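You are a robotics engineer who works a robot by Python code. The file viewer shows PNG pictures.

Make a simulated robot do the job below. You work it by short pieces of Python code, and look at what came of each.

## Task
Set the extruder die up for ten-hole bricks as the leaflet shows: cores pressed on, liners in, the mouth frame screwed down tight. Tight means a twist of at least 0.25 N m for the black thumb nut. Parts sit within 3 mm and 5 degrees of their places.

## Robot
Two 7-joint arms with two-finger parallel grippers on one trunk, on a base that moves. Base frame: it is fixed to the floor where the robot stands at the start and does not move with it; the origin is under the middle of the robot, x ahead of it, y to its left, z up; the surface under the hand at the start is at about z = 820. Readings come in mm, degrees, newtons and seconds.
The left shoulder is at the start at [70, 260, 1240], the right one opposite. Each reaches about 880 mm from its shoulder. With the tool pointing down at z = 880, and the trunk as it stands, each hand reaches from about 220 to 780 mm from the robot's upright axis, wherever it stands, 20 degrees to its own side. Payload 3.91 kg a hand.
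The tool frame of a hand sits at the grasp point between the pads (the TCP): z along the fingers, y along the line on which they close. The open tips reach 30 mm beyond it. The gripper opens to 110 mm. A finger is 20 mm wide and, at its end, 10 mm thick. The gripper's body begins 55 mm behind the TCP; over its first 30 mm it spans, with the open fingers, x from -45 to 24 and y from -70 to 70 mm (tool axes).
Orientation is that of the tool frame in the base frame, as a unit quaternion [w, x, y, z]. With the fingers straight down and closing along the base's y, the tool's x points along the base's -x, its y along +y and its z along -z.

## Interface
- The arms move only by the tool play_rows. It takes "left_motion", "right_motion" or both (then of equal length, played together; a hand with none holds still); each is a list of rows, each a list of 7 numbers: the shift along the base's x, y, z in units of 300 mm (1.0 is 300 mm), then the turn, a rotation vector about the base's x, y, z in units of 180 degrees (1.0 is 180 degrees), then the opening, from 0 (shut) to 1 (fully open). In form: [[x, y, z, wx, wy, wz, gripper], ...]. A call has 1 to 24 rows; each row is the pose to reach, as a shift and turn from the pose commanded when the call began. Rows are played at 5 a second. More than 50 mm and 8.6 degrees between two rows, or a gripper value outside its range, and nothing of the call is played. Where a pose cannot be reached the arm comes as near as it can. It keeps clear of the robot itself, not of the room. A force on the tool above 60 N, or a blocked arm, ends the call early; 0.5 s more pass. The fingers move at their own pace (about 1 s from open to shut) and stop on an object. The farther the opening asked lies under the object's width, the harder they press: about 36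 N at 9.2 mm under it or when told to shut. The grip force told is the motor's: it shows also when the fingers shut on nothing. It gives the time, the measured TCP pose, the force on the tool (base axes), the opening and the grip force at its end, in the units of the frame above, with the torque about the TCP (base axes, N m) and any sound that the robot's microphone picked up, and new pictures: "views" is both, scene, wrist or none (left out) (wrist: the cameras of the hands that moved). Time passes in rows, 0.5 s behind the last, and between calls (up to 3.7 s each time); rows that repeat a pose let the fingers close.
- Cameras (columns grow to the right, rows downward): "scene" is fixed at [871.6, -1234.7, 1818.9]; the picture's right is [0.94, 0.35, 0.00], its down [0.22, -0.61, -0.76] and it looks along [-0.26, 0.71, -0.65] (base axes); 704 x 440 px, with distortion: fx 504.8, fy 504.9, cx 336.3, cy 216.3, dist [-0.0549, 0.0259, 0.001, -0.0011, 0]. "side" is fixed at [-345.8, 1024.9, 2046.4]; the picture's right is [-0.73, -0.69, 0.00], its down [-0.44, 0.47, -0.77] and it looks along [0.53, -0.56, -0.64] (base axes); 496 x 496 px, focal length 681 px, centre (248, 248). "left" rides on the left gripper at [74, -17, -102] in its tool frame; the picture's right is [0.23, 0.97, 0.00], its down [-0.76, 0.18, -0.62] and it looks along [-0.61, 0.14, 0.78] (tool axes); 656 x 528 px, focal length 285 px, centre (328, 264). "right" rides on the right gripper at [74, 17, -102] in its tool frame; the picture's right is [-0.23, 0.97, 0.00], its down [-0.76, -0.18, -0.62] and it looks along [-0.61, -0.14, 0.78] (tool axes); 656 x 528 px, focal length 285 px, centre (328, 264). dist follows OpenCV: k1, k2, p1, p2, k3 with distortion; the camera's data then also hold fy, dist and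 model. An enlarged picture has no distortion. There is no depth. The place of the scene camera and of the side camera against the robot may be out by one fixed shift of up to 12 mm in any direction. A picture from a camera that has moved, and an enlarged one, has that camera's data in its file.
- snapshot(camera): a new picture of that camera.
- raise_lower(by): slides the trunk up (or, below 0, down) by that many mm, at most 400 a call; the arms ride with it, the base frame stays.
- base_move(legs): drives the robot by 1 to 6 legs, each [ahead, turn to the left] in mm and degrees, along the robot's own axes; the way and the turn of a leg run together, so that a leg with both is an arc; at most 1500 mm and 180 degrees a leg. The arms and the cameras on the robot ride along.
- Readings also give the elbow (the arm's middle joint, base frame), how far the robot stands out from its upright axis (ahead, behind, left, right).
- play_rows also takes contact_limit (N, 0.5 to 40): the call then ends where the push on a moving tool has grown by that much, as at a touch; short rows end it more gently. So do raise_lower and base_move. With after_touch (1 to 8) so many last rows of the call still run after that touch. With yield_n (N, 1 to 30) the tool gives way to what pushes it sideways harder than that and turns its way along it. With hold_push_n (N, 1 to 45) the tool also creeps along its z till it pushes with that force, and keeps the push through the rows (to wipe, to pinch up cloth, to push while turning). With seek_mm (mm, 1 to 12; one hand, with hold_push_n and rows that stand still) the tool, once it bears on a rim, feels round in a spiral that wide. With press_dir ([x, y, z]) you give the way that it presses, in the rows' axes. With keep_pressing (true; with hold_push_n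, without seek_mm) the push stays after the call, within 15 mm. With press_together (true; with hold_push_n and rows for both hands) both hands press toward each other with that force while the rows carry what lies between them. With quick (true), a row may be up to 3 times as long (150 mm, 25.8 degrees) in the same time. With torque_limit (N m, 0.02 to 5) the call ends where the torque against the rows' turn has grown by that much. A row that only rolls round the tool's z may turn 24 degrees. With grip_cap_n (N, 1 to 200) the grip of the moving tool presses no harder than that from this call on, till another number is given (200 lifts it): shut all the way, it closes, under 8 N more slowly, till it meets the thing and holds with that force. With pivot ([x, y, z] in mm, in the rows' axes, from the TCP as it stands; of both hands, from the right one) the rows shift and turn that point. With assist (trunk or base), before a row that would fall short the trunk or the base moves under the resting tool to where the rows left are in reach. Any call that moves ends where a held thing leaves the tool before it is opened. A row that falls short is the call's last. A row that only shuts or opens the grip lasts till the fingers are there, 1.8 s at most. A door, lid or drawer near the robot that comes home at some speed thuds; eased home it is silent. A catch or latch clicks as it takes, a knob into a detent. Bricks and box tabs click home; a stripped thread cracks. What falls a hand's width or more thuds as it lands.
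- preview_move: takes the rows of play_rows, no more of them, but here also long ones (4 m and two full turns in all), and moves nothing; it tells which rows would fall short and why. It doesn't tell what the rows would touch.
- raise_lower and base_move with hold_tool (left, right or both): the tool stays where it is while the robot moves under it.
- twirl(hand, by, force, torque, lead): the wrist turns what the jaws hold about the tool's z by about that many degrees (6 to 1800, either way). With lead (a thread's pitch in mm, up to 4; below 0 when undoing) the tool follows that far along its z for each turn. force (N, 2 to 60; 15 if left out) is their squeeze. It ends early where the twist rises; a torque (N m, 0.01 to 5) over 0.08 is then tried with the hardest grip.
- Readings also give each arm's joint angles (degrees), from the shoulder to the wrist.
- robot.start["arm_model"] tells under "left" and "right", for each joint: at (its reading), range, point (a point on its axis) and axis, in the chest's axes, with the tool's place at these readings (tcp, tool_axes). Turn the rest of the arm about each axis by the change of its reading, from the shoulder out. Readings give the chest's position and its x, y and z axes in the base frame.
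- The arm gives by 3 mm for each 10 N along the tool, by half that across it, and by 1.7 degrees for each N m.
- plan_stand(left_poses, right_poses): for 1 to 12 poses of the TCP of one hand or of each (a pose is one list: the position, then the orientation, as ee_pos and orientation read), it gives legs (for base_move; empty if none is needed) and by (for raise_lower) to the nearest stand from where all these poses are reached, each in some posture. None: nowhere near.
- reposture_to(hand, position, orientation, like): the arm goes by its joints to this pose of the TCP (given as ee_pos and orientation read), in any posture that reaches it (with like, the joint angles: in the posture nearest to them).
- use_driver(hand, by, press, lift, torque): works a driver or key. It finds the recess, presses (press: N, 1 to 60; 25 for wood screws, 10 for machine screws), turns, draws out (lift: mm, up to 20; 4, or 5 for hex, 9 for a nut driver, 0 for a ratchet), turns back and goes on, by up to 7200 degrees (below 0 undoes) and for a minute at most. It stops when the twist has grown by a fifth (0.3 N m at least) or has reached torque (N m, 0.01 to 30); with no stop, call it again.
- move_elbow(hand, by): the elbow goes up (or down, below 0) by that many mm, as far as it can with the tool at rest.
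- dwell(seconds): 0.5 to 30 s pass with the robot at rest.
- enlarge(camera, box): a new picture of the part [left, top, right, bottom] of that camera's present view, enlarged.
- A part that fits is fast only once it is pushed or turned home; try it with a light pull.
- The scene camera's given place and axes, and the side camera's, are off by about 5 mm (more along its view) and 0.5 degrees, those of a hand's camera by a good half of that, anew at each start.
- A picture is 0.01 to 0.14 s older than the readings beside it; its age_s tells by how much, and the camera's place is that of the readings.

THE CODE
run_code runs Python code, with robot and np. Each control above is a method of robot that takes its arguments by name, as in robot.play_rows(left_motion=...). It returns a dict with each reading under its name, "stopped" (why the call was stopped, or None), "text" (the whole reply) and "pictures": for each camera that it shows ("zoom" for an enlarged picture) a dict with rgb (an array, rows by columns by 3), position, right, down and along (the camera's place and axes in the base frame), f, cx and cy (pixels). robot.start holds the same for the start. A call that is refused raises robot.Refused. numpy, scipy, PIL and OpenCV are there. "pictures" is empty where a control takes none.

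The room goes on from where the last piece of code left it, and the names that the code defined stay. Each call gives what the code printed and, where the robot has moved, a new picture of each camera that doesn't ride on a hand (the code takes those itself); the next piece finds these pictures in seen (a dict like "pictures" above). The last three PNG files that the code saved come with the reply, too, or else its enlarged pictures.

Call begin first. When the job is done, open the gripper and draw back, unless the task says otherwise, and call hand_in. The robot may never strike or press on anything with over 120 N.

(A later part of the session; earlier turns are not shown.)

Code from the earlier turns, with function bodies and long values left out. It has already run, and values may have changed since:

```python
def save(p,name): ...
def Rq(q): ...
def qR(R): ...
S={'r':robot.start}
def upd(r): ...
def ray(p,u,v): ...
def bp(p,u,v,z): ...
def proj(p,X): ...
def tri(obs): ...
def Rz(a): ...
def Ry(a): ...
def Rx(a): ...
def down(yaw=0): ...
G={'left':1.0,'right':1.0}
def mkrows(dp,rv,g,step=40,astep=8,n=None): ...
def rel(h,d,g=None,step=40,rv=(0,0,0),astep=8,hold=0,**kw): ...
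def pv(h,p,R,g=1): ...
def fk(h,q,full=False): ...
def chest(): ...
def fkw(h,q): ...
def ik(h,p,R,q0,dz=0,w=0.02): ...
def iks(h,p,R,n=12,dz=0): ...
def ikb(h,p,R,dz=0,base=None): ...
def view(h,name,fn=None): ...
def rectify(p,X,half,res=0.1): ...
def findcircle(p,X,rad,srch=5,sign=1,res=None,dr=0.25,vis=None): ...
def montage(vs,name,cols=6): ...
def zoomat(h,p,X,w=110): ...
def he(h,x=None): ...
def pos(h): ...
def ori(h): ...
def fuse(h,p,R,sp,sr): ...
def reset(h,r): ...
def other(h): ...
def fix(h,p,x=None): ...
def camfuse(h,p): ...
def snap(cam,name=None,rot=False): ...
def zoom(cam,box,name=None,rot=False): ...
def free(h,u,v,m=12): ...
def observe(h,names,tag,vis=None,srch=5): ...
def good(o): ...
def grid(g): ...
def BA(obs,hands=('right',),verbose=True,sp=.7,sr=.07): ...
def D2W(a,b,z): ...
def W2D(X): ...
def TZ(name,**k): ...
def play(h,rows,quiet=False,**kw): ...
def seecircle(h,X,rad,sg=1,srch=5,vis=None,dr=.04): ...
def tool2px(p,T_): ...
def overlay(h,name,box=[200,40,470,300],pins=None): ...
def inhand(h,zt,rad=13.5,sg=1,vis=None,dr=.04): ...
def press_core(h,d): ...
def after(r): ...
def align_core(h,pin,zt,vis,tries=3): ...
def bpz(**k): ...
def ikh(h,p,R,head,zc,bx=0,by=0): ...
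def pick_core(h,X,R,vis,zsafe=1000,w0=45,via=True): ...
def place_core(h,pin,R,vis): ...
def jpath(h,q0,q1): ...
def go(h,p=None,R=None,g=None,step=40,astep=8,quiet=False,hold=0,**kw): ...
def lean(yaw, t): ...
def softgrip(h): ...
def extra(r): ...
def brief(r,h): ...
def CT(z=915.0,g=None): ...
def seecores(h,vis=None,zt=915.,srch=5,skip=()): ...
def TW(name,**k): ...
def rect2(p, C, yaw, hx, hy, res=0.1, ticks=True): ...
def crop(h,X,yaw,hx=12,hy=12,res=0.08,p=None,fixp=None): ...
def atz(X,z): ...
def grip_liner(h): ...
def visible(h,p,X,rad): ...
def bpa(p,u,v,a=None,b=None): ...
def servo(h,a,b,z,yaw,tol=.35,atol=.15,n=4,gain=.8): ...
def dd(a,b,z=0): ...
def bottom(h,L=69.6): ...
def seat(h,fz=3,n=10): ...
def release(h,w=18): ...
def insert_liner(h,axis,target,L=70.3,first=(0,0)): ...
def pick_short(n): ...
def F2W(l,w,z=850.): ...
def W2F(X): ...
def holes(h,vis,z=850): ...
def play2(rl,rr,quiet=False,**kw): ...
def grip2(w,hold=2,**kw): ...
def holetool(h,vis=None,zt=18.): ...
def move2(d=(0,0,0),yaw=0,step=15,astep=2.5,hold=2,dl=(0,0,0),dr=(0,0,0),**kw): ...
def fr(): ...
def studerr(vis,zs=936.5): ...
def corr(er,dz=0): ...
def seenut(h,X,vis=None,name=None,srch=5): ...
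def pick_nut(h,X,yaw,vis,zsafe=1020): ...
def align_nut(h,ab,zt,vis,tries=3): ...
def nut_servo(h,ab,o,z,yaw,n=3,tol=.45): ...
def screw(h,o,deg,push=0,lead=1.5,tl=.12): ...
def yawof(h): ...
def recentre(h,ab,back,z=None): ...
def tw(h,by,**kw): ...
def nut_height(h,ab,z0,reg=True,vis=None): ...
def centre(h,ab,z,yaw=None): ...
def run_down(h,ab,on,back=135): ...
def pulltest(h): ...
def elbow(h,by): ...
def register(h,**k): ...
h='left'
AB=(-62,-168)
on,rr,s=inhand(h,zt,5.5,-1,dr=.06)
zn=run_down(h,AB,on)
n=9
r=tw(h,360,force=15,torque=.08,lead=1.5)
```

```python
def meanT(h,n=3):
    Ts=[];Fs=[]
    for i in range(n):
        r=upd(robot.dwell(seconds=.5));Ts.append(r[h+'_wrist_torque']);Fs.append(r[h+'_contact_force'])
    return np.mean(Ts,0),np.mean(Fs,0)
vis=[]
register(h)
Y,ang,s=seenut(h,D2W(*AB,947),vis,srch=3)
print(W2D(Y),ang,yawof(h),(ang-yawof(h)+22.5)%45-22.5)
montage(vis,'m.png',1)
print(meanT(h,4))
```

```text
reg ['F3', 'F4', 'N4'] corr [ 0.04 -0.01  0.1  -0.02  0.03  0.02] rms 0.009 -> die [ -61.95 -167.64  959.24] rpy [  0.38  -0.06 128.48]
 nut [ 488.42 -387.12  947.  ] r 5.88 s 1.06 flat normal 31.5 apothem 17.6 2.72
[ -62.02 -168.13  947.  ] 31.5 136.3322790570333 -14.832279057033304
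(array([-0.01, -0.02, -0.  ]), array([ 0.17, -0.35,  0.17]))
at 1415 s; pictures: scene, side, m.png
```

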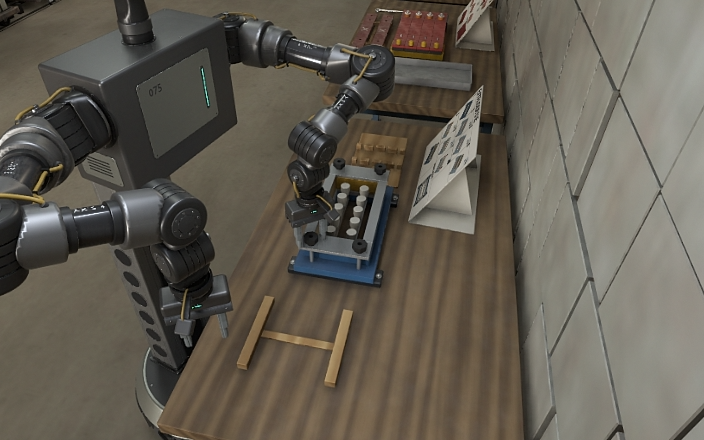

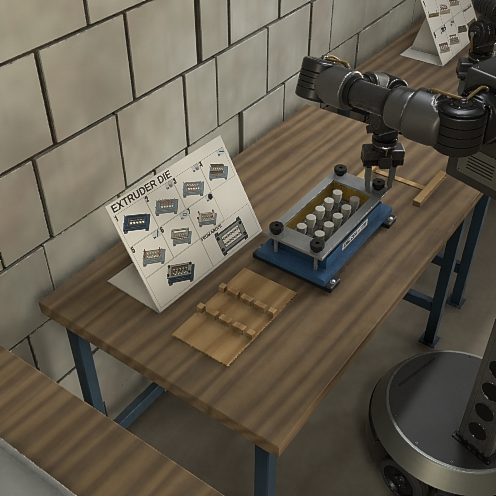

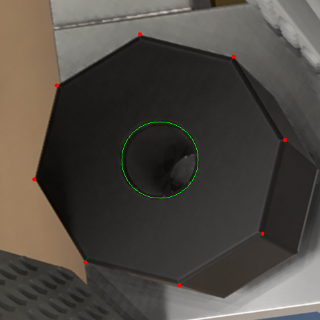

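```python
def turn(h,deg,hold=2,**k):
    n=max(1,int(np.ceil(abs(deg)/15)))
    return play(h,[[0,0,0,0,0,deg*i/n/180,G[h]] for i in list(range(1,n+1))+[n]*hold],quiet=True,**k)
def grip_nut(h):
    rel(h,[0,0,0],g=40/110,hold=2,grip_cap_n=12,quiet=True)
    rel(h,[0,0,0],g=30/110,hold=3,grip_cap_n=12,quiet=True)
    r=rel(h,[0,0,0],g=22/110,hold=4,grip_cap_n=200);return r
def tighten(h,target=.4,step=2,maxdeg=60):
    tot=0
    while tot<maxdeg:
        r=turn(h,-step,hold=2);tot+=step
        T=r[h+'_wrist_torque'];print('  ',tot,'yaw',round(yawof(h),1),'T',T,'F',r[h+'_contact_force'],'w',r[h+'_width'],'gf',r[h+'_finger_force'],extra(r) or '')
        if r['stopped']: break
        if abs(T[2])>=target-.03:
            Tm,Fm=meanT(h,3);print('   mean',Tm,Fm)
            if abs(Tm[2])>=target-.02: break
    return tot
turn(h,166.5-yawof(h));register(h);centre(h,AB,959.5,166.5)
r=grip_nut(h)
print(meanT(h,3))
tot=tighten(h,.4,2,24)
```

```text
reg ['N2', 'N3', 'F4', 'N4'] corr [-0.12 -0.21 -0.21  0.01  0.06  0.35] rms 0.026 -> die [ -61.85 -167.82  959.05] rpy [  0.38  -0.16 159.08]
 reg ['N2', 'N3', 'F4', 'N4'] corr [ 0.21  0.52  0.28 -0.24 -0.02 -0.12] rms 0.039 -> die [ -61.56 -167.41  959.72] rpy [  0.34  -0.17 158.46]
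 reg ['N2', 'N3', 'F4', 'N4'] corr [-0.45 -0.06 -0.06 -0.13 -0.03  0.08] rms 0.019 -> die [ -62.45 -168.    959.57] rpy [ -0.31  -0.07 158.44]
l t 1422.6 est [ 488.  -387.1  959.6] rd [ 488.3 -387.2  960.6] rpy [ -0.3  -0.1 166.3] F [0.1 0.3 0.8] T [-0.02, 0.03, 0.01] w 34.3 gf 34.2  
(array([-0.02, -0.01,  0.  ]), array([-0.47,  0.73,  0.3 ]))
   2 yaw 164.3 T [0.01, 0.02, 0.13] F [-1.3, 0.4, 0.4] w 34.3 gf 33.7 
   4 yaw 162.3 T [0.0, 0.01, 0.09] F [-1.3, 1.3, 0.2] w 34.3 gf 34.0 
   6 yaw 160.4 T [0.0, 0.0, 0.18] F [-0.6, 0.5, 1.0] w 34.3 gf 34.1 
   8 yaw 158.4 T [0.01, -0.02, 0.15] F [-0.4, 1.0, 0.9] w 34.3 gf 34.1 
   10 yaw 156.4 T [-0.03, 0.06, 0.18] F [-0.6, 1.2, 1.0] w 34.3 gf 34.0 
   12 yaw 154.4 T [0.01, 0.0, 0.15] F [-1.2, 1.0, 2.9] w 34.3 gf 34.3 
   14 yaw 152.4 T [0.0, -0.03, 0.22] F [-0.5, 0.1, 0.3] w 34.3 gf 34.0 
   16 yaw 150.5 T [0.02, -0.01, 0.17] F [-0.9, 1.4, 0.6] w 34.3 gf 34.2 
   18 yaw 148.5 T [-0.03, 0.02, 0.2] F [1.3, 2.4, 2.8] w 34.3 gf 34.1 
   20 yaw 146.5 T [-0.01, 0.05, 0.23] F [1.9, 1.5, 3.3] w 34.3 gf 34.2 
   22 yaw 144.5 T [0.01, -0.03, 0.19] F [1.4, 1.1, 0.7] w 34.3 gf 34.6 
   24 yaw 142.5 T [-0.01, 0.0, 0.25] F [2.2, 1.0, 3.9] w 34.3 gf 33.8
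at 1433 s; pictures: scene, side, 2179_zoom.png, 2180_zoom.png, 2181_zoom.png
```

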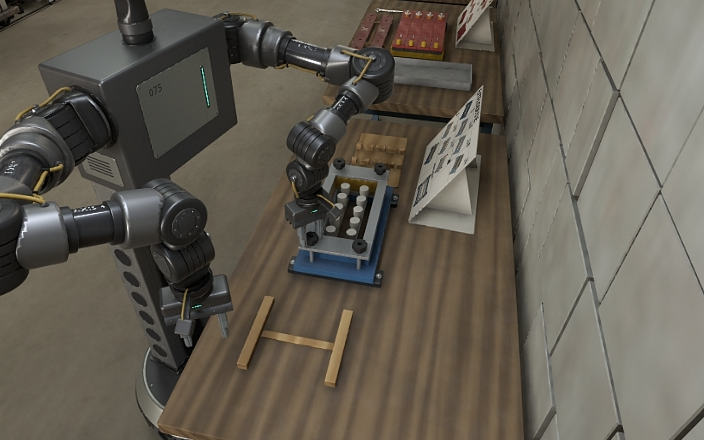

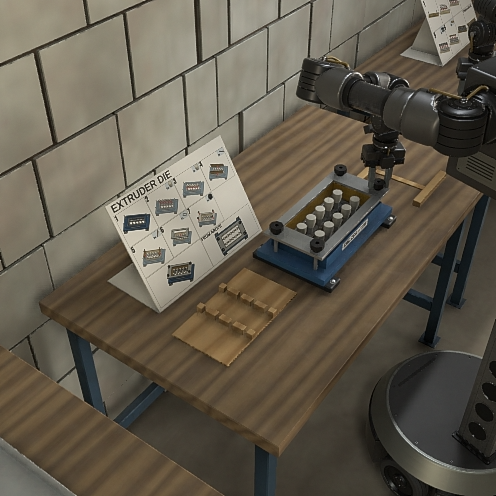

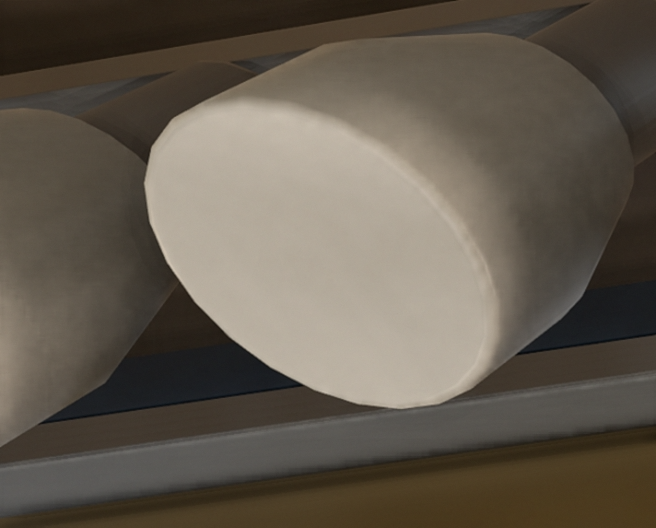

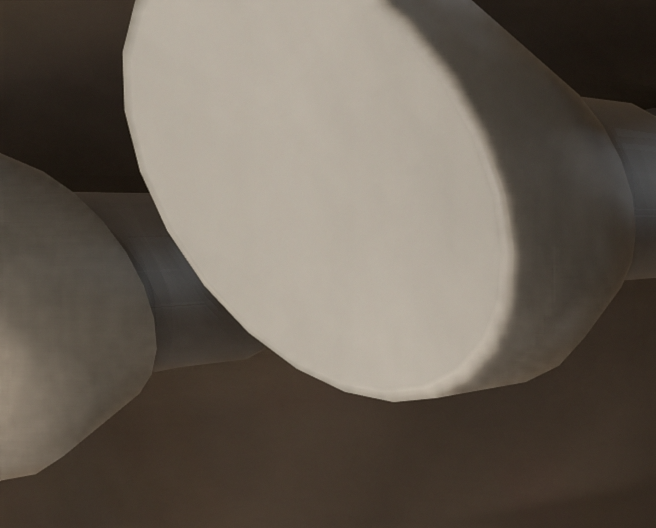

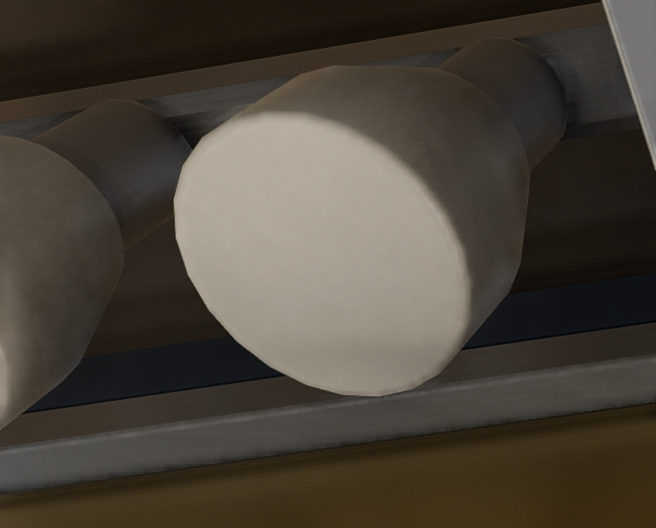

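```python
tot=tighten(h,.40,3,54)
print(meanT(h,5))
snap(h,'l.png')
```

```text
3 yaw 139.5 T [0.04, 0.03, 0.27] F [3.5, 2.3, 3.7] w 34.3 gf 34.5 
   6 yaw 136.6 T [-0.06, 0.05, 0.24] F [0.1, 4.1, 3.1] w 34.3 gf 34.0 
   9 yaw 133.6 T [-0.02, 0.01, 0.28] F [0.4, 2.3, 4.4] w 34.3 gf 34.2 
   12 yaw 130.6 T [-0.07, 0.0, 0.32] F [2.0, 3.4, 4.6] w 34.3 gf 34.4 
   15 yaw 127.6 T [-0.05, -0.02, 0.34] F [-0.7, 2.7, 4.5] w 34.3 gf 34.0 
   18 yaw 124.7 T [-0.02, -0.01, 0.28] F [0.4, 1.1, 4.0] w 34.3 gf 34.0 
   21 yaw 121.7 T [0.01, 0.04, 0.35] F [-0.2, 0.1, 3.6] w 34.3 gf 34.4 
   24 yaw 118.7 T [0.04, 0.02, 0.35] F [1.1, 0.4, 2.6] w 34.3 gf 34.2 
   27 yaw 115.8 T [0.02, 0.03, 0.33] F [-0.4, 0.9, 2.8] w 34.3 gf 33.7 
   30 yaw 112.8 T [-0.02, -0.02, 0.35] F [1.2, 2.0, 3.5] w 34.3 gf 34.2 
   33 yaw 109.8 T [0.01, -0.04, 0.32] F [0.3, 1.0, 4.5] w 34.3 gf 34.7 
   36 yaw 107.2 T [0.05, 0.02, 0.32] F [1.8, 3.6, 1.4] w 34.3 gf 34.0 
   39 yaw 104.2 T [-0.02, -0.03, 0.46] F [1.1, 1.1, 1.5] w 34.3 gf 34.0 
   mean [0.   0.01 0.23] [2.4  1.6  0.17]
   42 yaw 101.2 T [0.13, 0.01, 0.37] F [1.6, 3.1, 1.8] w 34.3 gf 34.3 
   mean [-0.08 -0.03  0.22] [1.3  3.63 1.37]
   45 yaw 98.2 T [0.01, 0.01, 0.45] F [1.8, 1.8, 4.2] w 34.3 gf 33.8 
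   mean [0.04 0.07 0.19] [2.5 1.1 3.5]
   48 yaw 95.2 T [0.1, 0.0, 0.34] F [2.1, 0.4, 1.4] w 34.3 gf 34.3 
   51 yaw 92.2 T [-0.13, -0.01, 0.49] F [2.5, 1.7, 1.0] w 34.3 gf 34.1 
   mean [-0.07  0.01  0.22] [3.27 1.27 1.33]
   54 yaw 89.2 T [-0.12, 0.06, 0.5] F [2.0, 2.0, 4.7] w 34.3 gf 34.3 
   mean [ 0.15 -0.04  0.21] [2.63 1.4  3.53]
(array([ 0.04, -0.04,  0.18]), array([2.14, 2.44, 3.48]))
at 1455 s; pictures: scene, side, l.png
```

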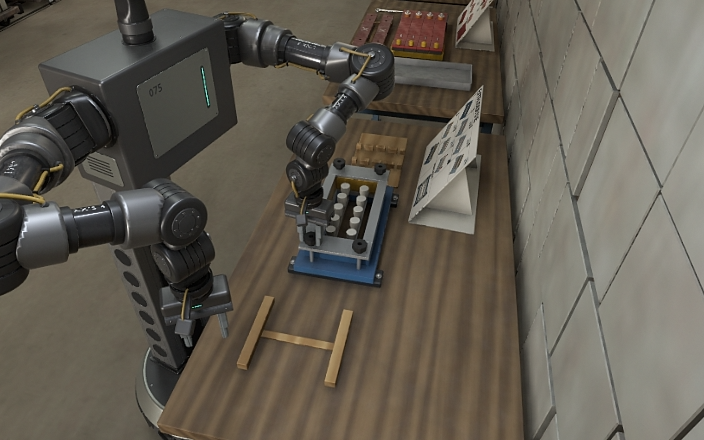

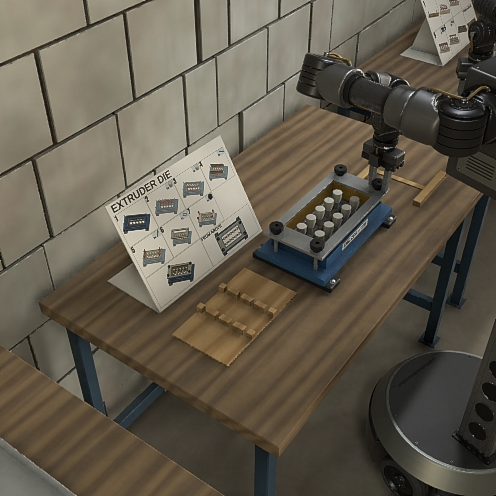

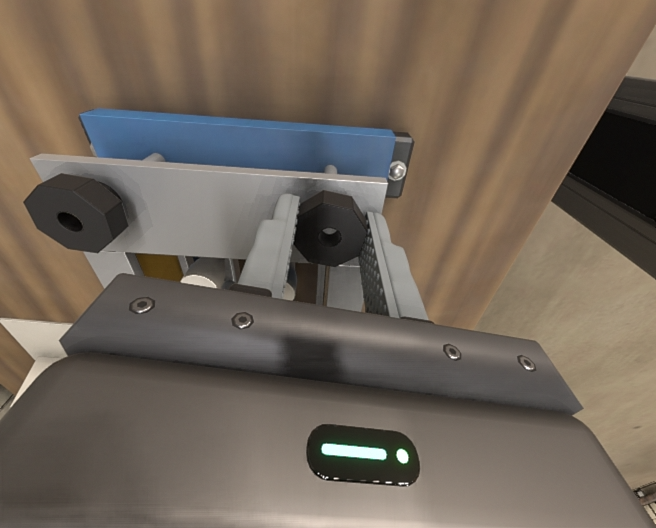

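```python
def release(h):
    rel(h,[0,0,0],g=38/110,hold=2,quiet=True);r=rel(h,[0,0,0],g=50/110,hold=2);return r
release(h)
vis=[]
Y,ang,s=seenut(h,D2W(*AB,947),vis,srch=3);print('flats vs hand',(ang-yawof(h)+22.5)%45-22.5)
rel(h,[0,0,70],step=15,quiet=True)
r=turn(h,190-yawof(h));print(r[h+'_joint angles'])
for ab in [(62,168),(-62,168),(62,-168)]:
    print(ab,ikh(h,D2W(*ab,960),down(200),-7.5,1324,86.7,-417))
montage(vis,'m.png',1)
```

```text
l t 1457.9 est [ 488.2 -387.1  960.4] rd [ 488.6 -387.3  960.2] rpy [-0.4 -0.2 88.4] F [0.  0.9 0.8] T [-0.03, -0.01, 0.01] w 49.9 gf 0.0  
 nut [ 487.62 -386.94  947.  ] r 5.94 s 0.92 flat normal 44.0 apothem 17.6 2.49
flats vs hand 0.5597885703090526
[99.1, 9.5, -109.6, 121.8, -70.0, -1.4, 37.8]
(62, 168) (np.float64(0.0), 16, [92.0, 63.0, -115.0, 110.0, -68.0, -7.0, -17.0])
(-62, 168) (np.float64(0.0), 9, [88.0, 71.0, -115.0, 135.0, -71.0, -19.0, -1.0])
(62, -168) (np.float64(0.0), 22, [94.0, 12.0, -118.0, 94.0, -62.0, 2.0, 19.0])
at 1461 s; pictures: scene, side, m.png
```

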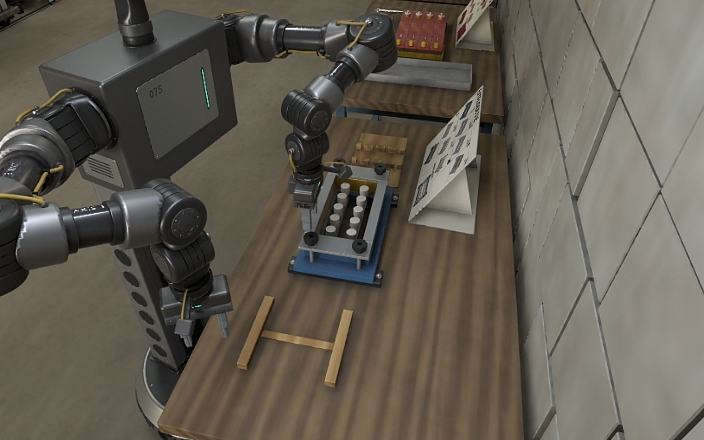

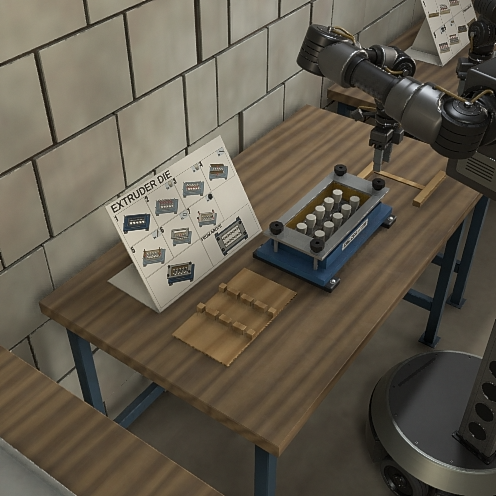

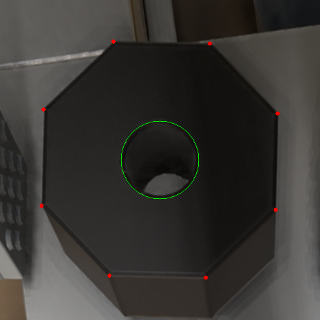

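```python
r=robot.base_move(legs=[[0,15]]);after(r)
def approach_nut(h,ab,y0,vis):
    X=D2W(ab[0],ab[1],1030)
    r=go(h,X,down(y0),g=50/110,step=30,hold=2,quiet=True);register(h)
    r=go(h,D2W(ab[0],ab[1],995),down(y0),step=12,hold=2,quiet=True);register(h)
    Y,ang,s=seenut(h,D2W(ab[0],ab[1],947),vis,srch=4);print(' die',W2D(Y))
    yw=y0+(ang-y0+22.5)%45-22.5
    turn(h,(yw-yawof(h)+180)%360-180);register(h);centre(h,ab,995,yw)
    r=rel(h,[0,0,959.5-pos(h)[2]],step=5,hold=2,contact_limit=4);assert not r['stopped']
    register(h);centre(h,ab,959.5,yw)
    Y,ang,s=seenut(h,D2W(ab[0],ab[1],947),vis,srch=3);print(' flats vs hand',(ang-yawof(h)+22.5)%45-22.5,'off',(Y-pos(h))[:2],S['r'][h+'_joint angles'])
    return yw
vis=[];AB=(62,168)
yw=approach_nut(h,AB,160,vis)
montage(vis,'m.png',2);snap(h,'l.png')
```

```text
base [89.0, -418.3, 7.7] chest [88.8, -416.4, 1329.4] stop None []
l t 1463.2 est [ 466.5 -283.9 1030.3] rd [ 466.5 -283.9 1030.3] rpy [  -0.2   -0.2 -155.3] F [0.  0.  0.2] T [-0.01, 0.03, 0.01] w 49.9 gf 0.0  
r t 1463.2 est [ 544.8 -691.  1079.9] rd [ 544.8 -691.  1079.9] rpy [  0.   0. 143.] F [-0.1  0.   1.6] T [0.0, -0.01, -0.01] w 53.6 gf 0.2  
 reg ['F0', 'N0', 'F1', 'N1', 'F2', 'N2', 'F3', 'N3'] corr [-0.64  0.08 -0.36 -0.12  0.09 -0.02] rms 0.013 -> die [  62.36  166.93 1031.06] rpy [  0.15  -0.11 152.1 ]
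 reg ['F0', 'N0', 'F1', 'N1', 'F2', 'N2'] corr [ 0.67  0.4  -1.13 -0.05  0.04  0.03] rms 0.014 -> die [ 62.89 168.38 993.78] rpy [  0.05  -0.04 152.17]
 nut [565.27 -37.2  947.  ] r 5.39 s 1.44 flat normal 15.5 apothem 17.3 2.71
 die [ 61.9  168.02 947.  ]
 reg ['F0', 'N0', 'F1', 'N1', 'F2', 'N2'] corr [ 0.2  -0.14 -0.72 -0.03  0.03 -0.01] rms 0.01 -> die [ 63.31 168.09 992.97] rpy [  0.08  -0.08 142.61]
 reg ['F0', 'N0', 'F1', 'N1', 'F2', 'N2'] corr [ 0.17  0.85  0.09 -0.    0.01  0.1 ] rms 0.01 -> die [ 62.62 168.93 994.9 ] rpy [  0.09  -0.07 142.74]
 reg ['F0', 'N0', 'F1', 'N1', 'F2', 'N2'] corr [-0.58 -0.62 -0.31  0.01 -0.01 -0.  ] rms 0.007 -> die [ 61.31 167.48 994.66] rpy [  0.07  -0.06 142.75]
 reg ['F0', 'N0', 'F1', 'N1', 'F2', 'N2'] corr [-0.51  0.51  0.25 -0.    0.01 -0.01] rms 0.011 -> die [ 61.46 168.57 995.3 ] rpy [  0.08  -0.07 142.74]
l t 1472.6 est [564.9 -36.9 959.4] rd [566.  -37.8 958.7] rpy [  0.1  -0.1 150.6] F [ 0.8 -0.9 -0.4] T [-0.03, -0.01, 0.0] w 49.9 gf 0.0  
 reg ['F0', 'N0', 'F1', 'N1'] corr [-0.19 -0.58 -0.37 -0.01 -0.    0.01] rms 0.007 -> die [ 61.33 167.86 959.06] rpy [  0.09  -0.08 142.75]
 reg ['F0', 'N0', 'F1', 'N1'] corr [-0.14 -0.09  0.2  -0.01 -0.02 -0.01] rms 0.006 -> die [ 61.86 167.89 959.66] rpy [  0.09  -0.05 142.75]
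 nut [565.08 -37.4  947.  ] r 5.49 s 1.51 flat normal 15.0 apothem 17.2 2.9
 flats vs hand -0.603383574484468 off [-0.17 -0.07] [95.6, 36.6, -123.8, 96.5, -59.3, 1.2, -68.2]
at 1474 s; pictures: scene, side, m.png, l.png
```

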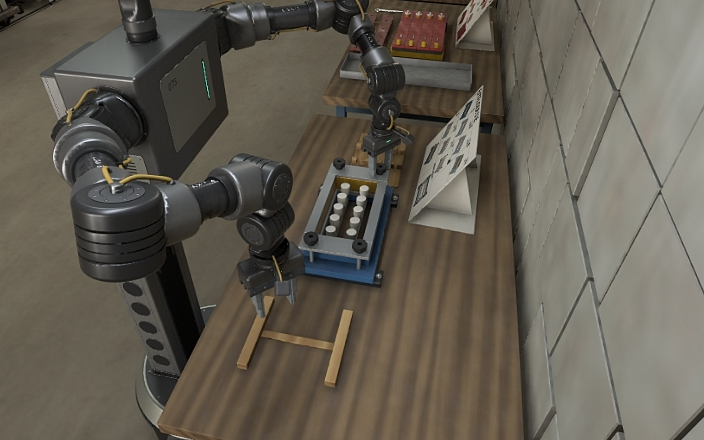

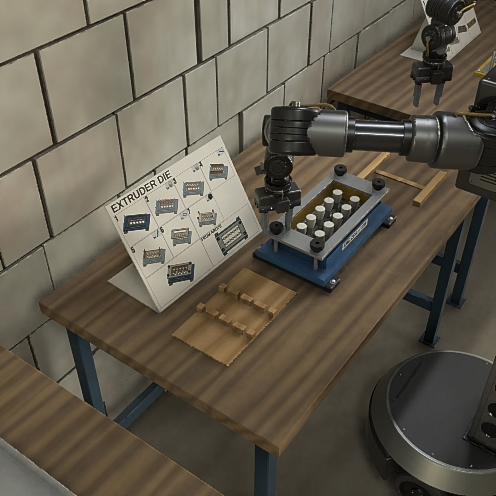

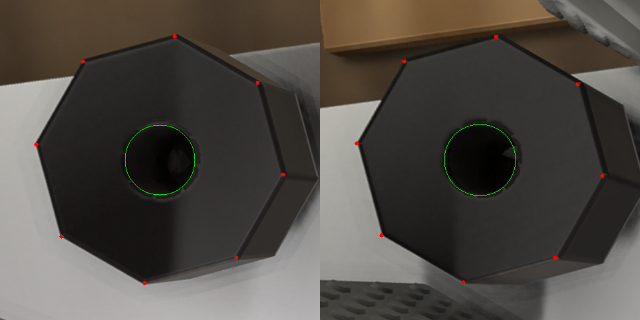

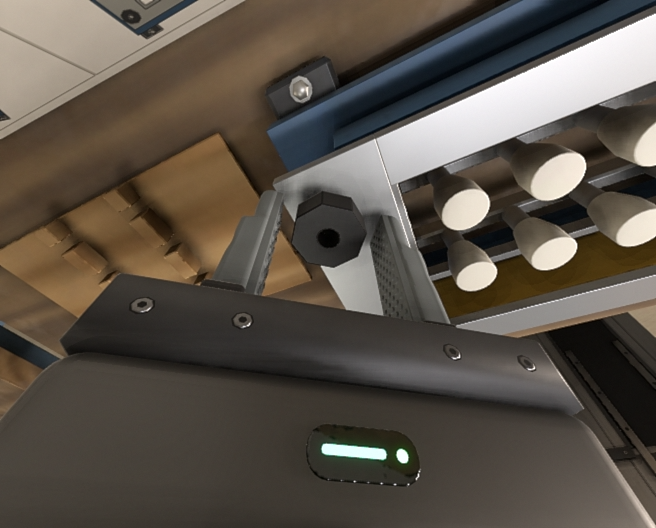

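```python
def tighten(h,target=.44,step=4,maxdeg=88):
    tot=0;Ts=[]
    while tot<maxdeg:
        r=play(h,[[0,0,-1.5*step/360/300,0,0,-step/180,G[h]]]*2,quiet=True);tot+=step
        T=r[h+'_wrist_torque'];Ts.append(T[2]);print('  ',tot,'yaw',round(yawof(h),1),'T',T,'F',r[h+'_contact_force'],'w',r[h+'_width'],'J7',r[h+'_joint angles'][6],extra(r) or '')
        if r['stopped'] or r[h+'_joint angles'][6]<-158: break
        if len(Ts)>=3 and np.mean(Ts[-3:])>=target or T[2]>.62: break
    return tot,Ts
r=grip_nut(h)
tot,Ts=tighten(h)
snap(h,'l.png')
```

```text
l t 1479.0 est [565.2 -37.3 959.7] rd [565.5 -36.8 958.8] rpy [  0.1  -0.  150.6] F [-0.8 -0.5  1.1] T [0.0, 0.04, -0.04] w 33.8 gf 34.1  
   4 yaw 147.1 T [0.03, 0.05, 0.11] F [0.7, 0.4, 0.3] w 33.8 J7 -70.6 
   8 yaw 143.1 T [0.02, -0.03, 0.22] F [-0.6, 0.0, -0.4] w 33.8 J7 -74.6 
   12 yaw 139.1 T [0.07, 0.02, 0.21] F [0.1, -3.0, -0.1] w 33.8 J7 -78.8 
   16 yaw 135.1 T [0.07, -0.01, 0.27] F [-0.3, -2.7, 0.1] w 33.8 J7 -82.5 
   20 yaw 131.1 T [0.05, -0.05, 0.27] F [-0.3, -3.7, 0.1] w 33.8 J7 -86.4 
   24 yaw 127.1 T [0.01, -0.03, 0.31] F [1.0, -3.9, 0.4] w 33.8 J7 -90.2 
   28 yaw 123.1 T [0.03, -0.02, 0.25] F [-0.3, -3.6, -0.3] w 33.8 J7 -94.1 
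   32 yaw 119.2 T [-0.06, -0.06, 0.33] F [0.0, -3.4, 0.2] w 33.8 J7 -98.2 
   36 yaw 115.1 T [-0.02, 0.0, 0.39] F [-1.7, -1.3, -0.4] w 33.8 J7 -102.3 
   40 yaw 111.2 T [-0.02, 0.0, 0.35] F [-0.9, -2.0, 0.2] w 33.8 J7 -106.0 
   44 yaw 107.2 T [-0.02, -0.06, 0.25] F [1.4, -0.2, 0.1] w 33.8 J7 -109.8 
   48 yaw 103.2 T [0.0, -0.04, 0.32] F [2.0, 0.8, -0.3] w 33.8 J7 -114.1 
   52 yaw 99.2 T [0.0, 0.01, 0.42] F [2.1, -0.4, -0.4] w 33.8 J7 -117.7 
   56 yaw 95.2 T [-0.04, 0.01, 0.44] F [4.3, 1.2, -2.5] w 33.8 J7 -121.4 
   60 yaw 91.3 T [0.01, 0.01, 0.42] F [2.1, -0.4, -2.7] w 33.8 J7 -125.7 
   64 yaw 87.3 T [0.01, -0.08, 0.39] F [3.5, 0.3, -1.3] w 33.8 J7 -129.4 
   68 yaw 83.8 T [0.02, -0.1, 0.52] F [2.0, 0.2, -2.6] w 33.8 J7 -133.2
at 1490 s; pictures: scene, side, l.png
```

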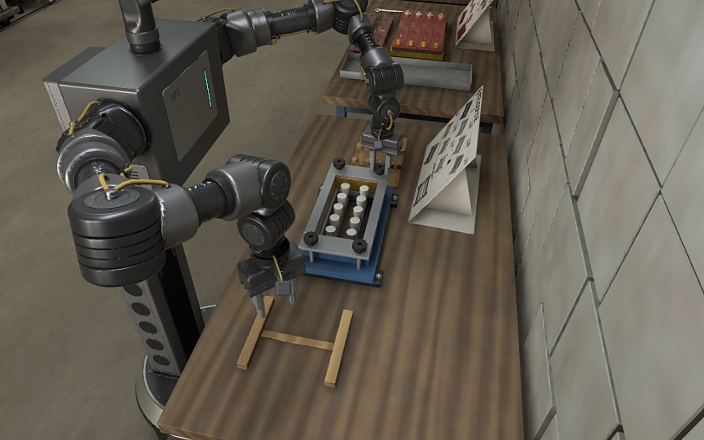

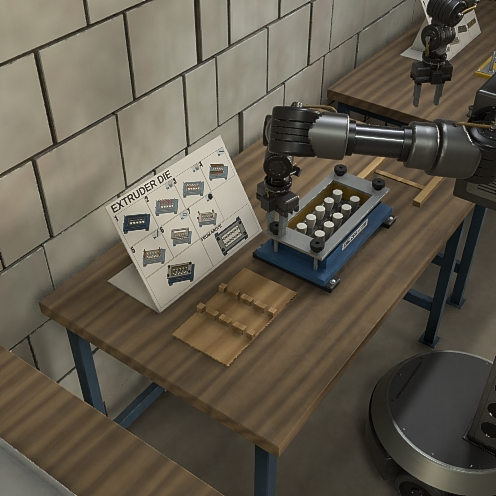

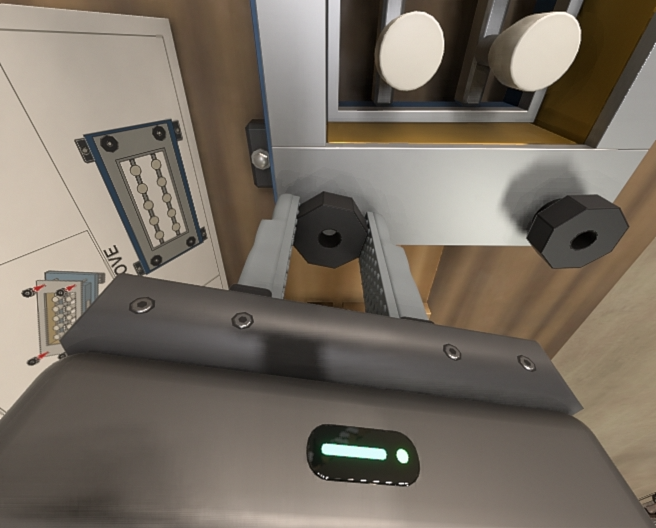

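```python
release(h)
vis=[]
Y,ang,s=seenut(h,D2W(*AB,947),vis,srch=3);print('flats vs hand',(ang-yawof(h)+22.5)%45-22.5)
rel(h,[0,0,70],step=15,quiet=True)
r=turn(h,200-yawof(h));print(r[h+'_joint angles'])
AB=(-62,168)
yw=approach_nut(h,AB,195,vis)
montage(vis,'m.png',3);snap(h,'l.png')
```

```text
l t 1492.1 est [565.5 -36.9 958.9] rd [565.5 -37.4 959. ] rpy [-0.1  0.  83.7] F [ 0.8 -0.5  0. ] T [0.03, 0.01, 0.0] w 50.1 gf 0.2  
 nut [565.71 -37.48 947.  ] r 5.62 s 1.23 flat normal 39.5 apothem 17.5 2.39
flats vs hand 0.7528995272604533
[103.7, 39.8, -116.3, 102.2, -71.0, 6.5, -16.3]
 reg ['F0', 'N0', 'F1', 'N1', 'F2', 'N2', 'N3'] corr [-0.46 -0.01 -0.31 -0.04 -0.06 -0.01] rms 0.01 -> die [ -62.45  169.02 1028.63] rpy [  -0.18    0.16 -172.91]
 reg ['F0', 'N0', 'F1', 'N1', 'F2', 'N2', 'N3'] corr [-0.3  -0.05  0.35 -0.15 -0.03 -0.06] rms 0.017 -> die [-62.37 167.94 995.46] rpy [   0.2     0.01 -172.93]
 nut [442.32 -54.3  947.  ] r 5.51 s 1.49 flat normal 11.0 apothem 17.4 2.42
 die [-62.24 167.88 947.  ]
 reg ['F0', 'N0', 'F1', 'N1', 'N2', 'N3'] corr [ 0.35 -0.09  0.5  -0.04  0.   -0.01] rms 0.009 -> die [-62.   167.72 996.09] rpy [   0.21    0.02 -176.9 ]
 reg ['F0', 'N0', 'F1', 'N1', 'N2', 'N3'] corr [-0.18  0.82 -0.12 -0.06  0.01 -0.  ] rms 0.015 -> die [-62.09 168.89 995.08] rpy [   0.23    0.01 -176.92]
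 reg ['F0', 'N0', 'F1', 'N1', 'N2', 'N3'] corr [ 0.24 -0.25 -0.09 -0.02 -0.   -0.  ] rms 0.008 -> die [-61.75 167.76 994.96] rpy [   0.22    0.03 -176.92]
l t 1503.3 est [442.8 -54.5 959.5] rd [442.9 -55.7 959.5] rpy [   0.2    0.  -169.1] F [ 0.4 -0.2  0. ] T [-0.01, -0.02, 0.02] w 50.1 gf 0.0  
 reg ['F0', 'N0', 'F1', 'N1', 'N2'] corr [-0.58 -0.56  0.5  -0.05 -0.04  0.  ] rms 0.026 -> die [-62.51 167.09 960.19] rpy [   0.26    0.07 -176.93]
 reg ['F0', 'N0', 'F1', 'N1', 'N2'] corr [ 0.65 -0.32 -0.7  -0.01 -0.02  0.03] rms 0.016 -> die [-61.42 167.3  958.84] rpy [   0.25    0.09 -176.9 ]
 reg ['F0', 'N0', 'F1', 'N1', 'N2'] corr [-0.54  0.1   0.34 -0.05 -0.03 -0.01] rms 0.02 -> die [-62.4  167.91 959.72] rpy [   0.25    0.1  -176.92]
 nut [442.5  -54.19 947.  ] r 5.41 s 1.44 flat normal 9.5 apothem 17.5 2.61
 flats vs hand -1.428301055460338 off [0.35 0.09] [95.3, 47.5, -118.9, 125.9, -67.2, -11.4, -11.6]
at 1505 s; pictures: scene, side, m.png, l.png
```

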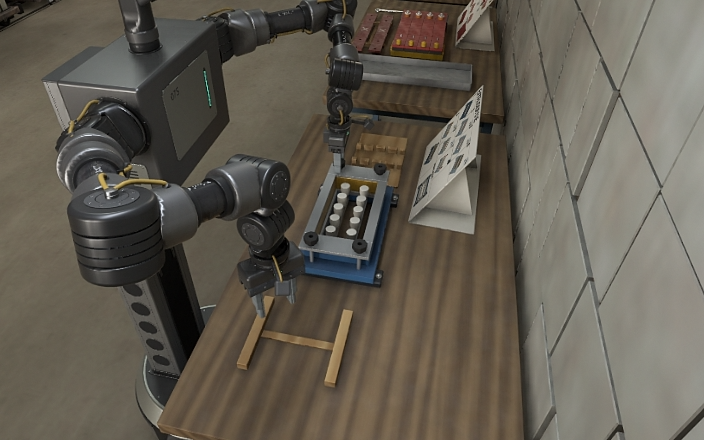

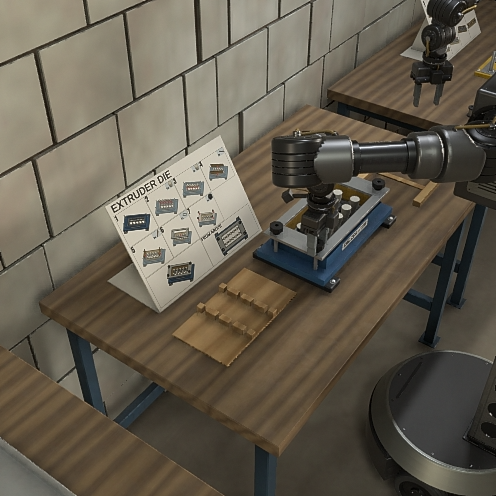

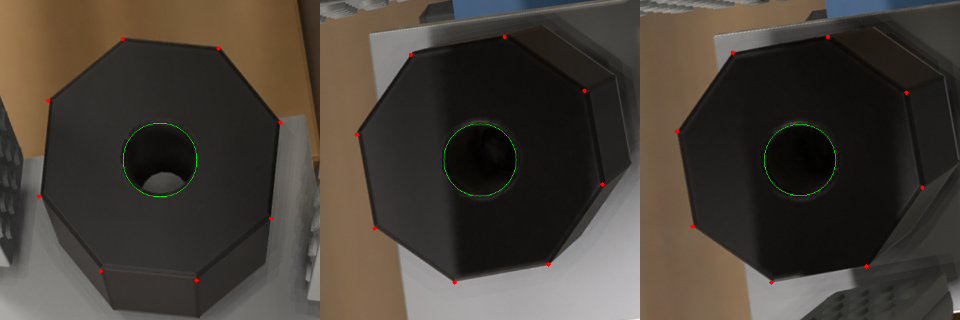

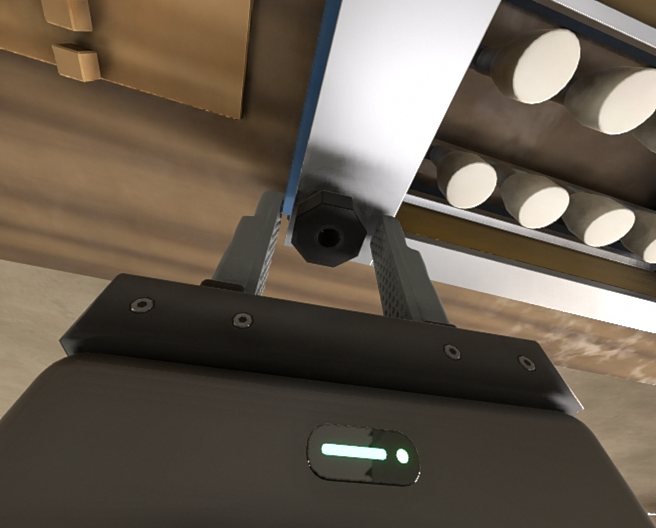

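```python
r=grip_nut(h)
tot,Ts=tighten(h,maxdeg=100)
snap(h,'l.png')
```

```text
l t 1509.8 est [442.2 -54.3 959.7] rd [443.4 -55.6 959.1] rpy [   0.3    0.1 -169.1] F [-0.4  0.2  0.6] T [-0.03, 0.02, -0.03] w 34.4 gf 34.1  
   4 yaw -173.0 T [-0.04, 0.02, 0.02] F [-0.1, -0.1, -0.3] w 34.4 J7 -14.9 
   8 yaw -177.0 T [-0.04, -0.01, 0.1] F [-0.2, 0.1, 0.4] w 34.4 J7 -19.0 
   12 yaw 179.0 T [0.01, 0.0, 0.08] F [0.1, -0.5, -0.3] w 34.4 J7 -23.1 
   16 yaw 175.4 T [-0.02, -0.03, 0.15] F [-3.7, -0.8, -0.9] w 34.4 J7 -26.9 
   20 yaw 171.3 T [0.09, 0.0, 0.11] F [-3.1, 1.5, 0.9] w 34.4 J7 -30.8 
   24 yaw 167.4 T [0.12, -0.01, 0.17] F [-1.0, 1.7, 1.3] w 34.4 J7 -34.9 
   28 yaw 163.4 T [-0.18, -0.05, 0.21] F [-0.3, 1.0, 1.1] w 34.4 J7 -38.8 
   32 yaw 159.4 T [-0.12, 0.04, 0.24] F [-0.5, 0.4, 0.8] w 34.4 J7 -43.0 
   36 yaw 155.4 T [-0.18, -0.02, 0.22] F [-0.5, -0.2, 0.7] w 34.4 J7 -46.7 
   40 yaw 151.4 T [0.0, 0.01, 0.24] F [0.1, 1.0, 0.2] w 34.4 J7 -50.6 
   44 yaw 147.4 T [-0.06, 0.01, 0.25] F [-0.1, -0.6, 0.0] w 34.4 J7 -54.8 
   48 yaw 143.5 T [-0.11, 0.24, 0.25] F [0.8, 0.0, 0.3] w 34.4 J7 -58.3 
   52 yaw 139.5 T [0.0, 0.03, 0.14] F [-0.8, -0.8, -0.1] w 34.4 J7 -62.6 
   56 yaw 135.5 T [-0.08, 0.27, 0.33] F [1.2, 0.1, 0.7] w 34.4 J7 -66.3 
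   60 yaw 131.5 T [-0.07, 0.17, 0.36] F [0.3, -0.5, -0.4] w 34.4 J7 -70.4 
   64 yaw 127.6 T [-0.1, 0.22, 0.34] F [-0.5, -0.4, 0.0] w 34.4 J7 -74.4 
   68 yaw 123.6 T [-0.04, 0.1, 0.41] F [-1.0, 0.0, 0.4] w 34.4 J7 -78.5 
   72 yaw 119.6 T [-0.04, 0.21, 0.35] F [-0.5, -1.2, -0.8] w 34.4 J7 -82.1 
   76 yaw 116.0 T [-0.09, 0.25, 0.41] F [0.7, -1.1, 0.1] w 34.4 J7 -85.9 
   80 yaw 111.9 T [-0.08, 0.25, 0.47] F [-0.2, -1.0, 0.3] w 34.4 J7 -90.2 
   84 yaw 107.8 T [-0.11, 0.21, 0.42] F [-1.6, 2.7, 0.0] w 34.4 J7 -93.9 
   88 yaw 103.8 T [0.03, -0.12, 0.46] F [-1.9, 0.6, -0.2] w 34.4 J7 -98.1
at 1522 s; pictures: scene, side, l.png
```

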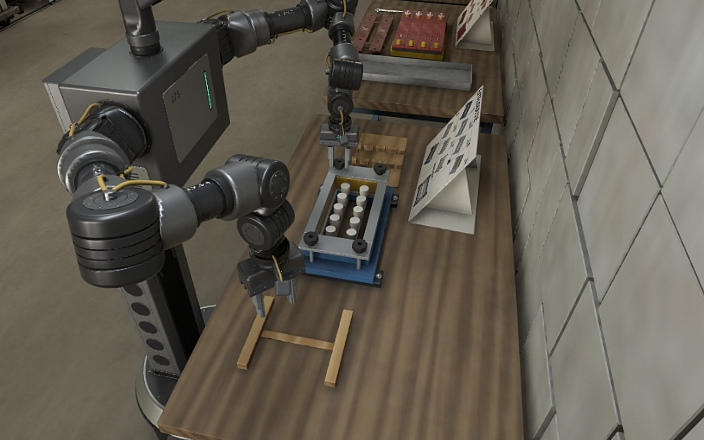

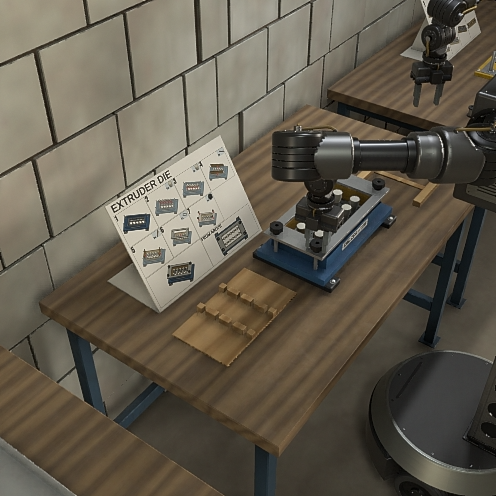

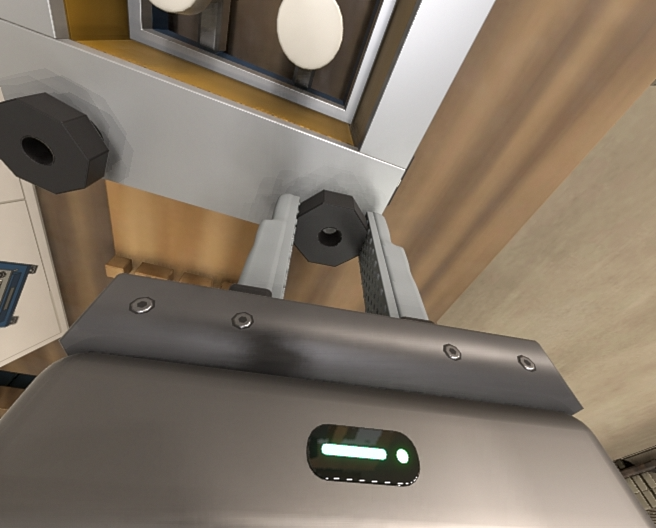

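```python
release(h)
vis=[]
Y,ang,s=seenut(h,D2W(*AB,947),vis,srch=3);print('flats vs hand',(ang-yawof(h)+22.5)%45-22.5)
rel(h,[0,0,70],step=15,quiet=True)
r=turn(h,200-yawof(h));print(r[h+'_joint angles'])
AB=(62,-168)
yw=approach_nut(h,AB,215,vis)
montage(vis,'m.png',3);snap(h,'l.png')
```

```text
l t 1524.9 est [442.8 -53.9 959.1] rd [442.8 -53.2 958.5] rpy [  0.4  -0.1 103.8] F [-0.5 -0.1  0.8] T [0.0, -0.04, 0.01] w 50.3 gf 0.1  
 nut [442.45 -55.28 947.  ] r 5.65 s 1.36 flat normal 13.5 apothem 17.6 2.22
flats vs hand -0.29965745331006133
[107.4, 48.3, -118.9, 131.3, -70.5, -1.3, 2.3]
 reg ['F2', 'N2', 'F3', 'N3', 'F4', 'N4'] corr [-0.84 -0.29  0.19 -0.05  0.05 -0.06] rms 0.017 -> die [  61.27 -166.98 1030.48] rpy [  -0.05    0.03 -153.12]
 reg ['F2', 'N2', 'F3', 'N3', 'F4', 'N4'] corr [-0.04 -0.38  0.19  0.03 -0.04  0.2 ] rms 0.022 -> die [  62.   -168.53  995.2 ] rpy [  -0.07    0.05 -152.58]
 nut [ 611.45 -369.86  947.  ] r 5.95 s 1.47 flat normal 1.0 apothem 17.6 2.8
 die [  62.21 -167.83  947.  ]
 reg ['F3', 'N3', 'F4', 'N4'] corr [ 0.13  0.54  0.14  0.03 -0.02 -0.06] rms 0.008 -> die [  62.37 -167.96  995.46] rpy [  -0.08    0.1  -141.95]
l t 1535.4 est [ 611.7 -370.   959.4] rd [ 612.6 -370.5  959.1] rpy [  -0.1    0.1 -134.1] F [-0.4  0.2 -0.3] T [0.0, 0.01, 0.01] w 50.3 gf 0.0  
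 reg ['F3', 'N3', 'F4', 'N4'] corr [ 0.05 -0.98 -0.68 -0.01 -0.05 -0.13] rms 0.011 -> die [  62.51 -169.09  958.84] rpy [  -0.07    0.12 -142.13]
 reg ['F3', 'N3', 'F4', 'N4'] corr [-0.71  0.45  0.15  0.02 -0.01  0.19] rms 0.005 -> die [  61.47 -167.52  959.7 ] rpy [  -0.11    0.13 -141.59]
 reg ['F3', 'N3', 'F4', 'N4'] corr [-0.13 -0.71 -0.16 -0.02 -0.04  0.14] rms 0.012 -> die [  61.73 -168.71  959.43] rpy [  -0.11    0.13 -141.65]
 reg ['F3', 'N3', 'F4', 'N4'] corr [ 0.45  0.46 -0.23 -0.02 -0.02  0.  ] rms 0.009 -> die [  62.7  -167.59  959.25] rpy [  -0.1     0.12 -141.63]
 nut [ 611.13 -370.33  947.  ] r 5.51 s 1.92 flat normal 1.0 apothem 17.4 2.34
 flats vs hand -0.22439486940115216 off [-0.77 -0.77] [92.1, -7.5, -113.5, 73.4, -67.9, 8.6, 30.8]
at 1538 s; pictures: scene, side, m.png, l.png
```

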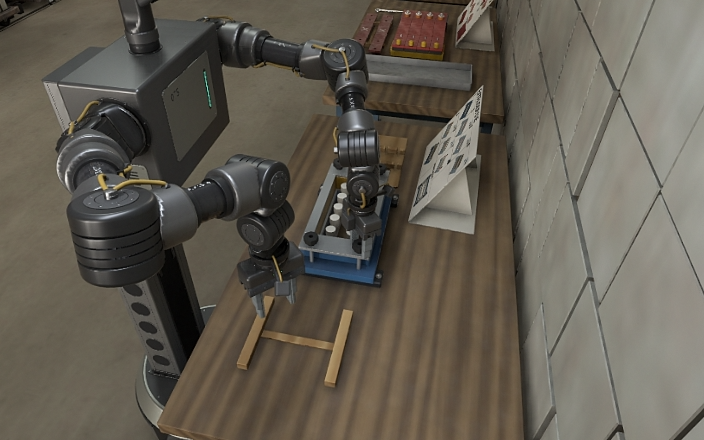

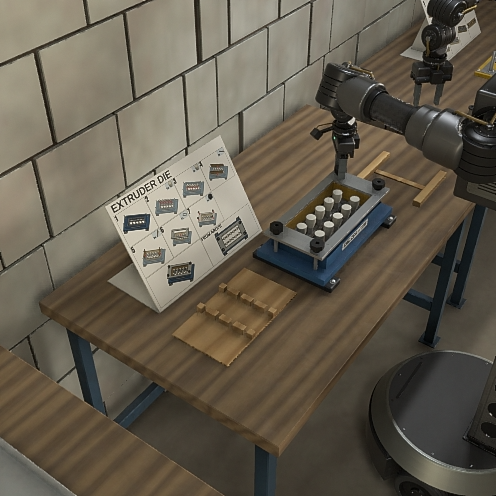

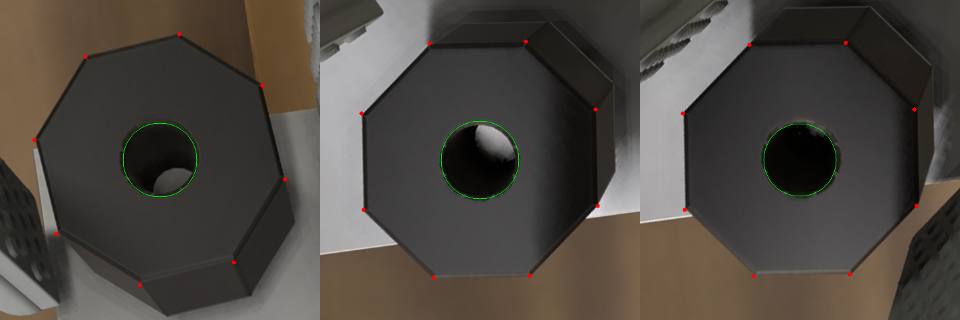

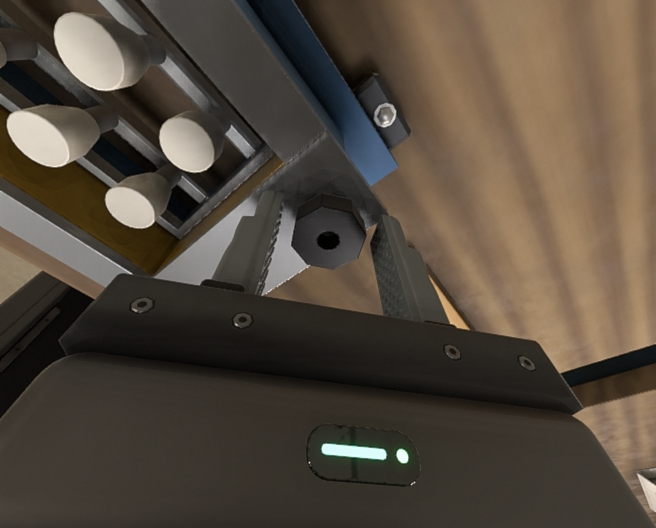

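```python
rel(h,[-.45,-.4,0],hold=3,quiet=True);register(h)
r=grip_nut(h)
tot,Ts=tighten(h,maxdeg=100)
snap(h,'l.png')
```

```text
reg ['F3', 'N3', 'F4', 'N4'] corr [-0.3  -0.14  0.66 -0.   -0.02 -0.  ] rms 0.007 -> die [  61.89 -167.96  960.09] rpy [  -0.11    0.12 -141.63]
l t 1543.9 est [ 611.2 -370.   960.1] rd [ 611.8 -368.6  959.4] rpy [  -0.1    0.1 -133.8] F [-0.8  0.6  1.1] T [-0.03, 0.01, -0.02] w 33.9 gf 34.5  
   4 yaw -137.7 T [0.05, 0.0, 0.14] F [-0.4, 0.4, -0.2] w 33.9 J7 27.4 
   8 yaw -141.7 T [0.04, -0.04, 0.16] F [-1.1, 1.3, 0.4] w 33.9 J7 23.6 
   12 yaw -145.7 T [0.04, 0.02, 0.17] F [-0.2, -1.1, -0.3] w 33.9 J7 21.8 
   16 yaw -149.7 T [-0.03, 0.01, 0.2] F [-1.4, 0.9, -0.2] w 33.9 J7 18.0 
   20 yaw -153.7 T [0.15, -0.06, 0.16] F [-0.3, -2.8, 0.2] w 33.9 J7 14.5 
   24 yaw -157.3 T [0.03, -0.01, 0.27] F [0.7, -3.1, 0.7] w 33.9 J7 11.2 
   28 yaw -161.3 T [0.01, -0.04, 0.27] F [0.4, -1.2, 1.1] w 33.9 J7 7.5 
   32 yaw -165.4 T [-0.01, 0.01, 0.32] F [3.4, -1.7, 0.8] w 33.9 J7 3.9 
   36 yaw -169.4 T [-0.03, 0.01, 0.33] F [2.1, -0.7, 0.7] w 33.9 J7 0.5 
   40 yaw -173.4 T [0.04, -0.03, 0.33] F [3.0, -1.7, 1.8] w 33.9 J7 -3.1 
   44 yaw -177.4 T [0.01, 0.0, 0.32] F [3.5, -2.3, 0.7] w 33.9 J7 -7.0 
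   48 yaw 178.6 T [0.0, 0.0, 0.38] F [3.1, -0.6, 1.1] w 33.9 J7 -10.2 
   52 yaw 174.7 T [-0.03, 0.03, 0.45] F [4.3, -0.8, 3.1] w 33.9 J7 -13.7 
   56 yaw 170.7 T [0.0, 0.04, 0.44] F [3.1, -1.1, 3.7] w 33.9 J7 -17.2 
   60 yaw 166.7 T [-0.04, 0.05, 0.5] F [2.1, -1.4, 3.4] w 33.9 J7 -20.9
at 1552 s; pictures: scene, side, l.png
```

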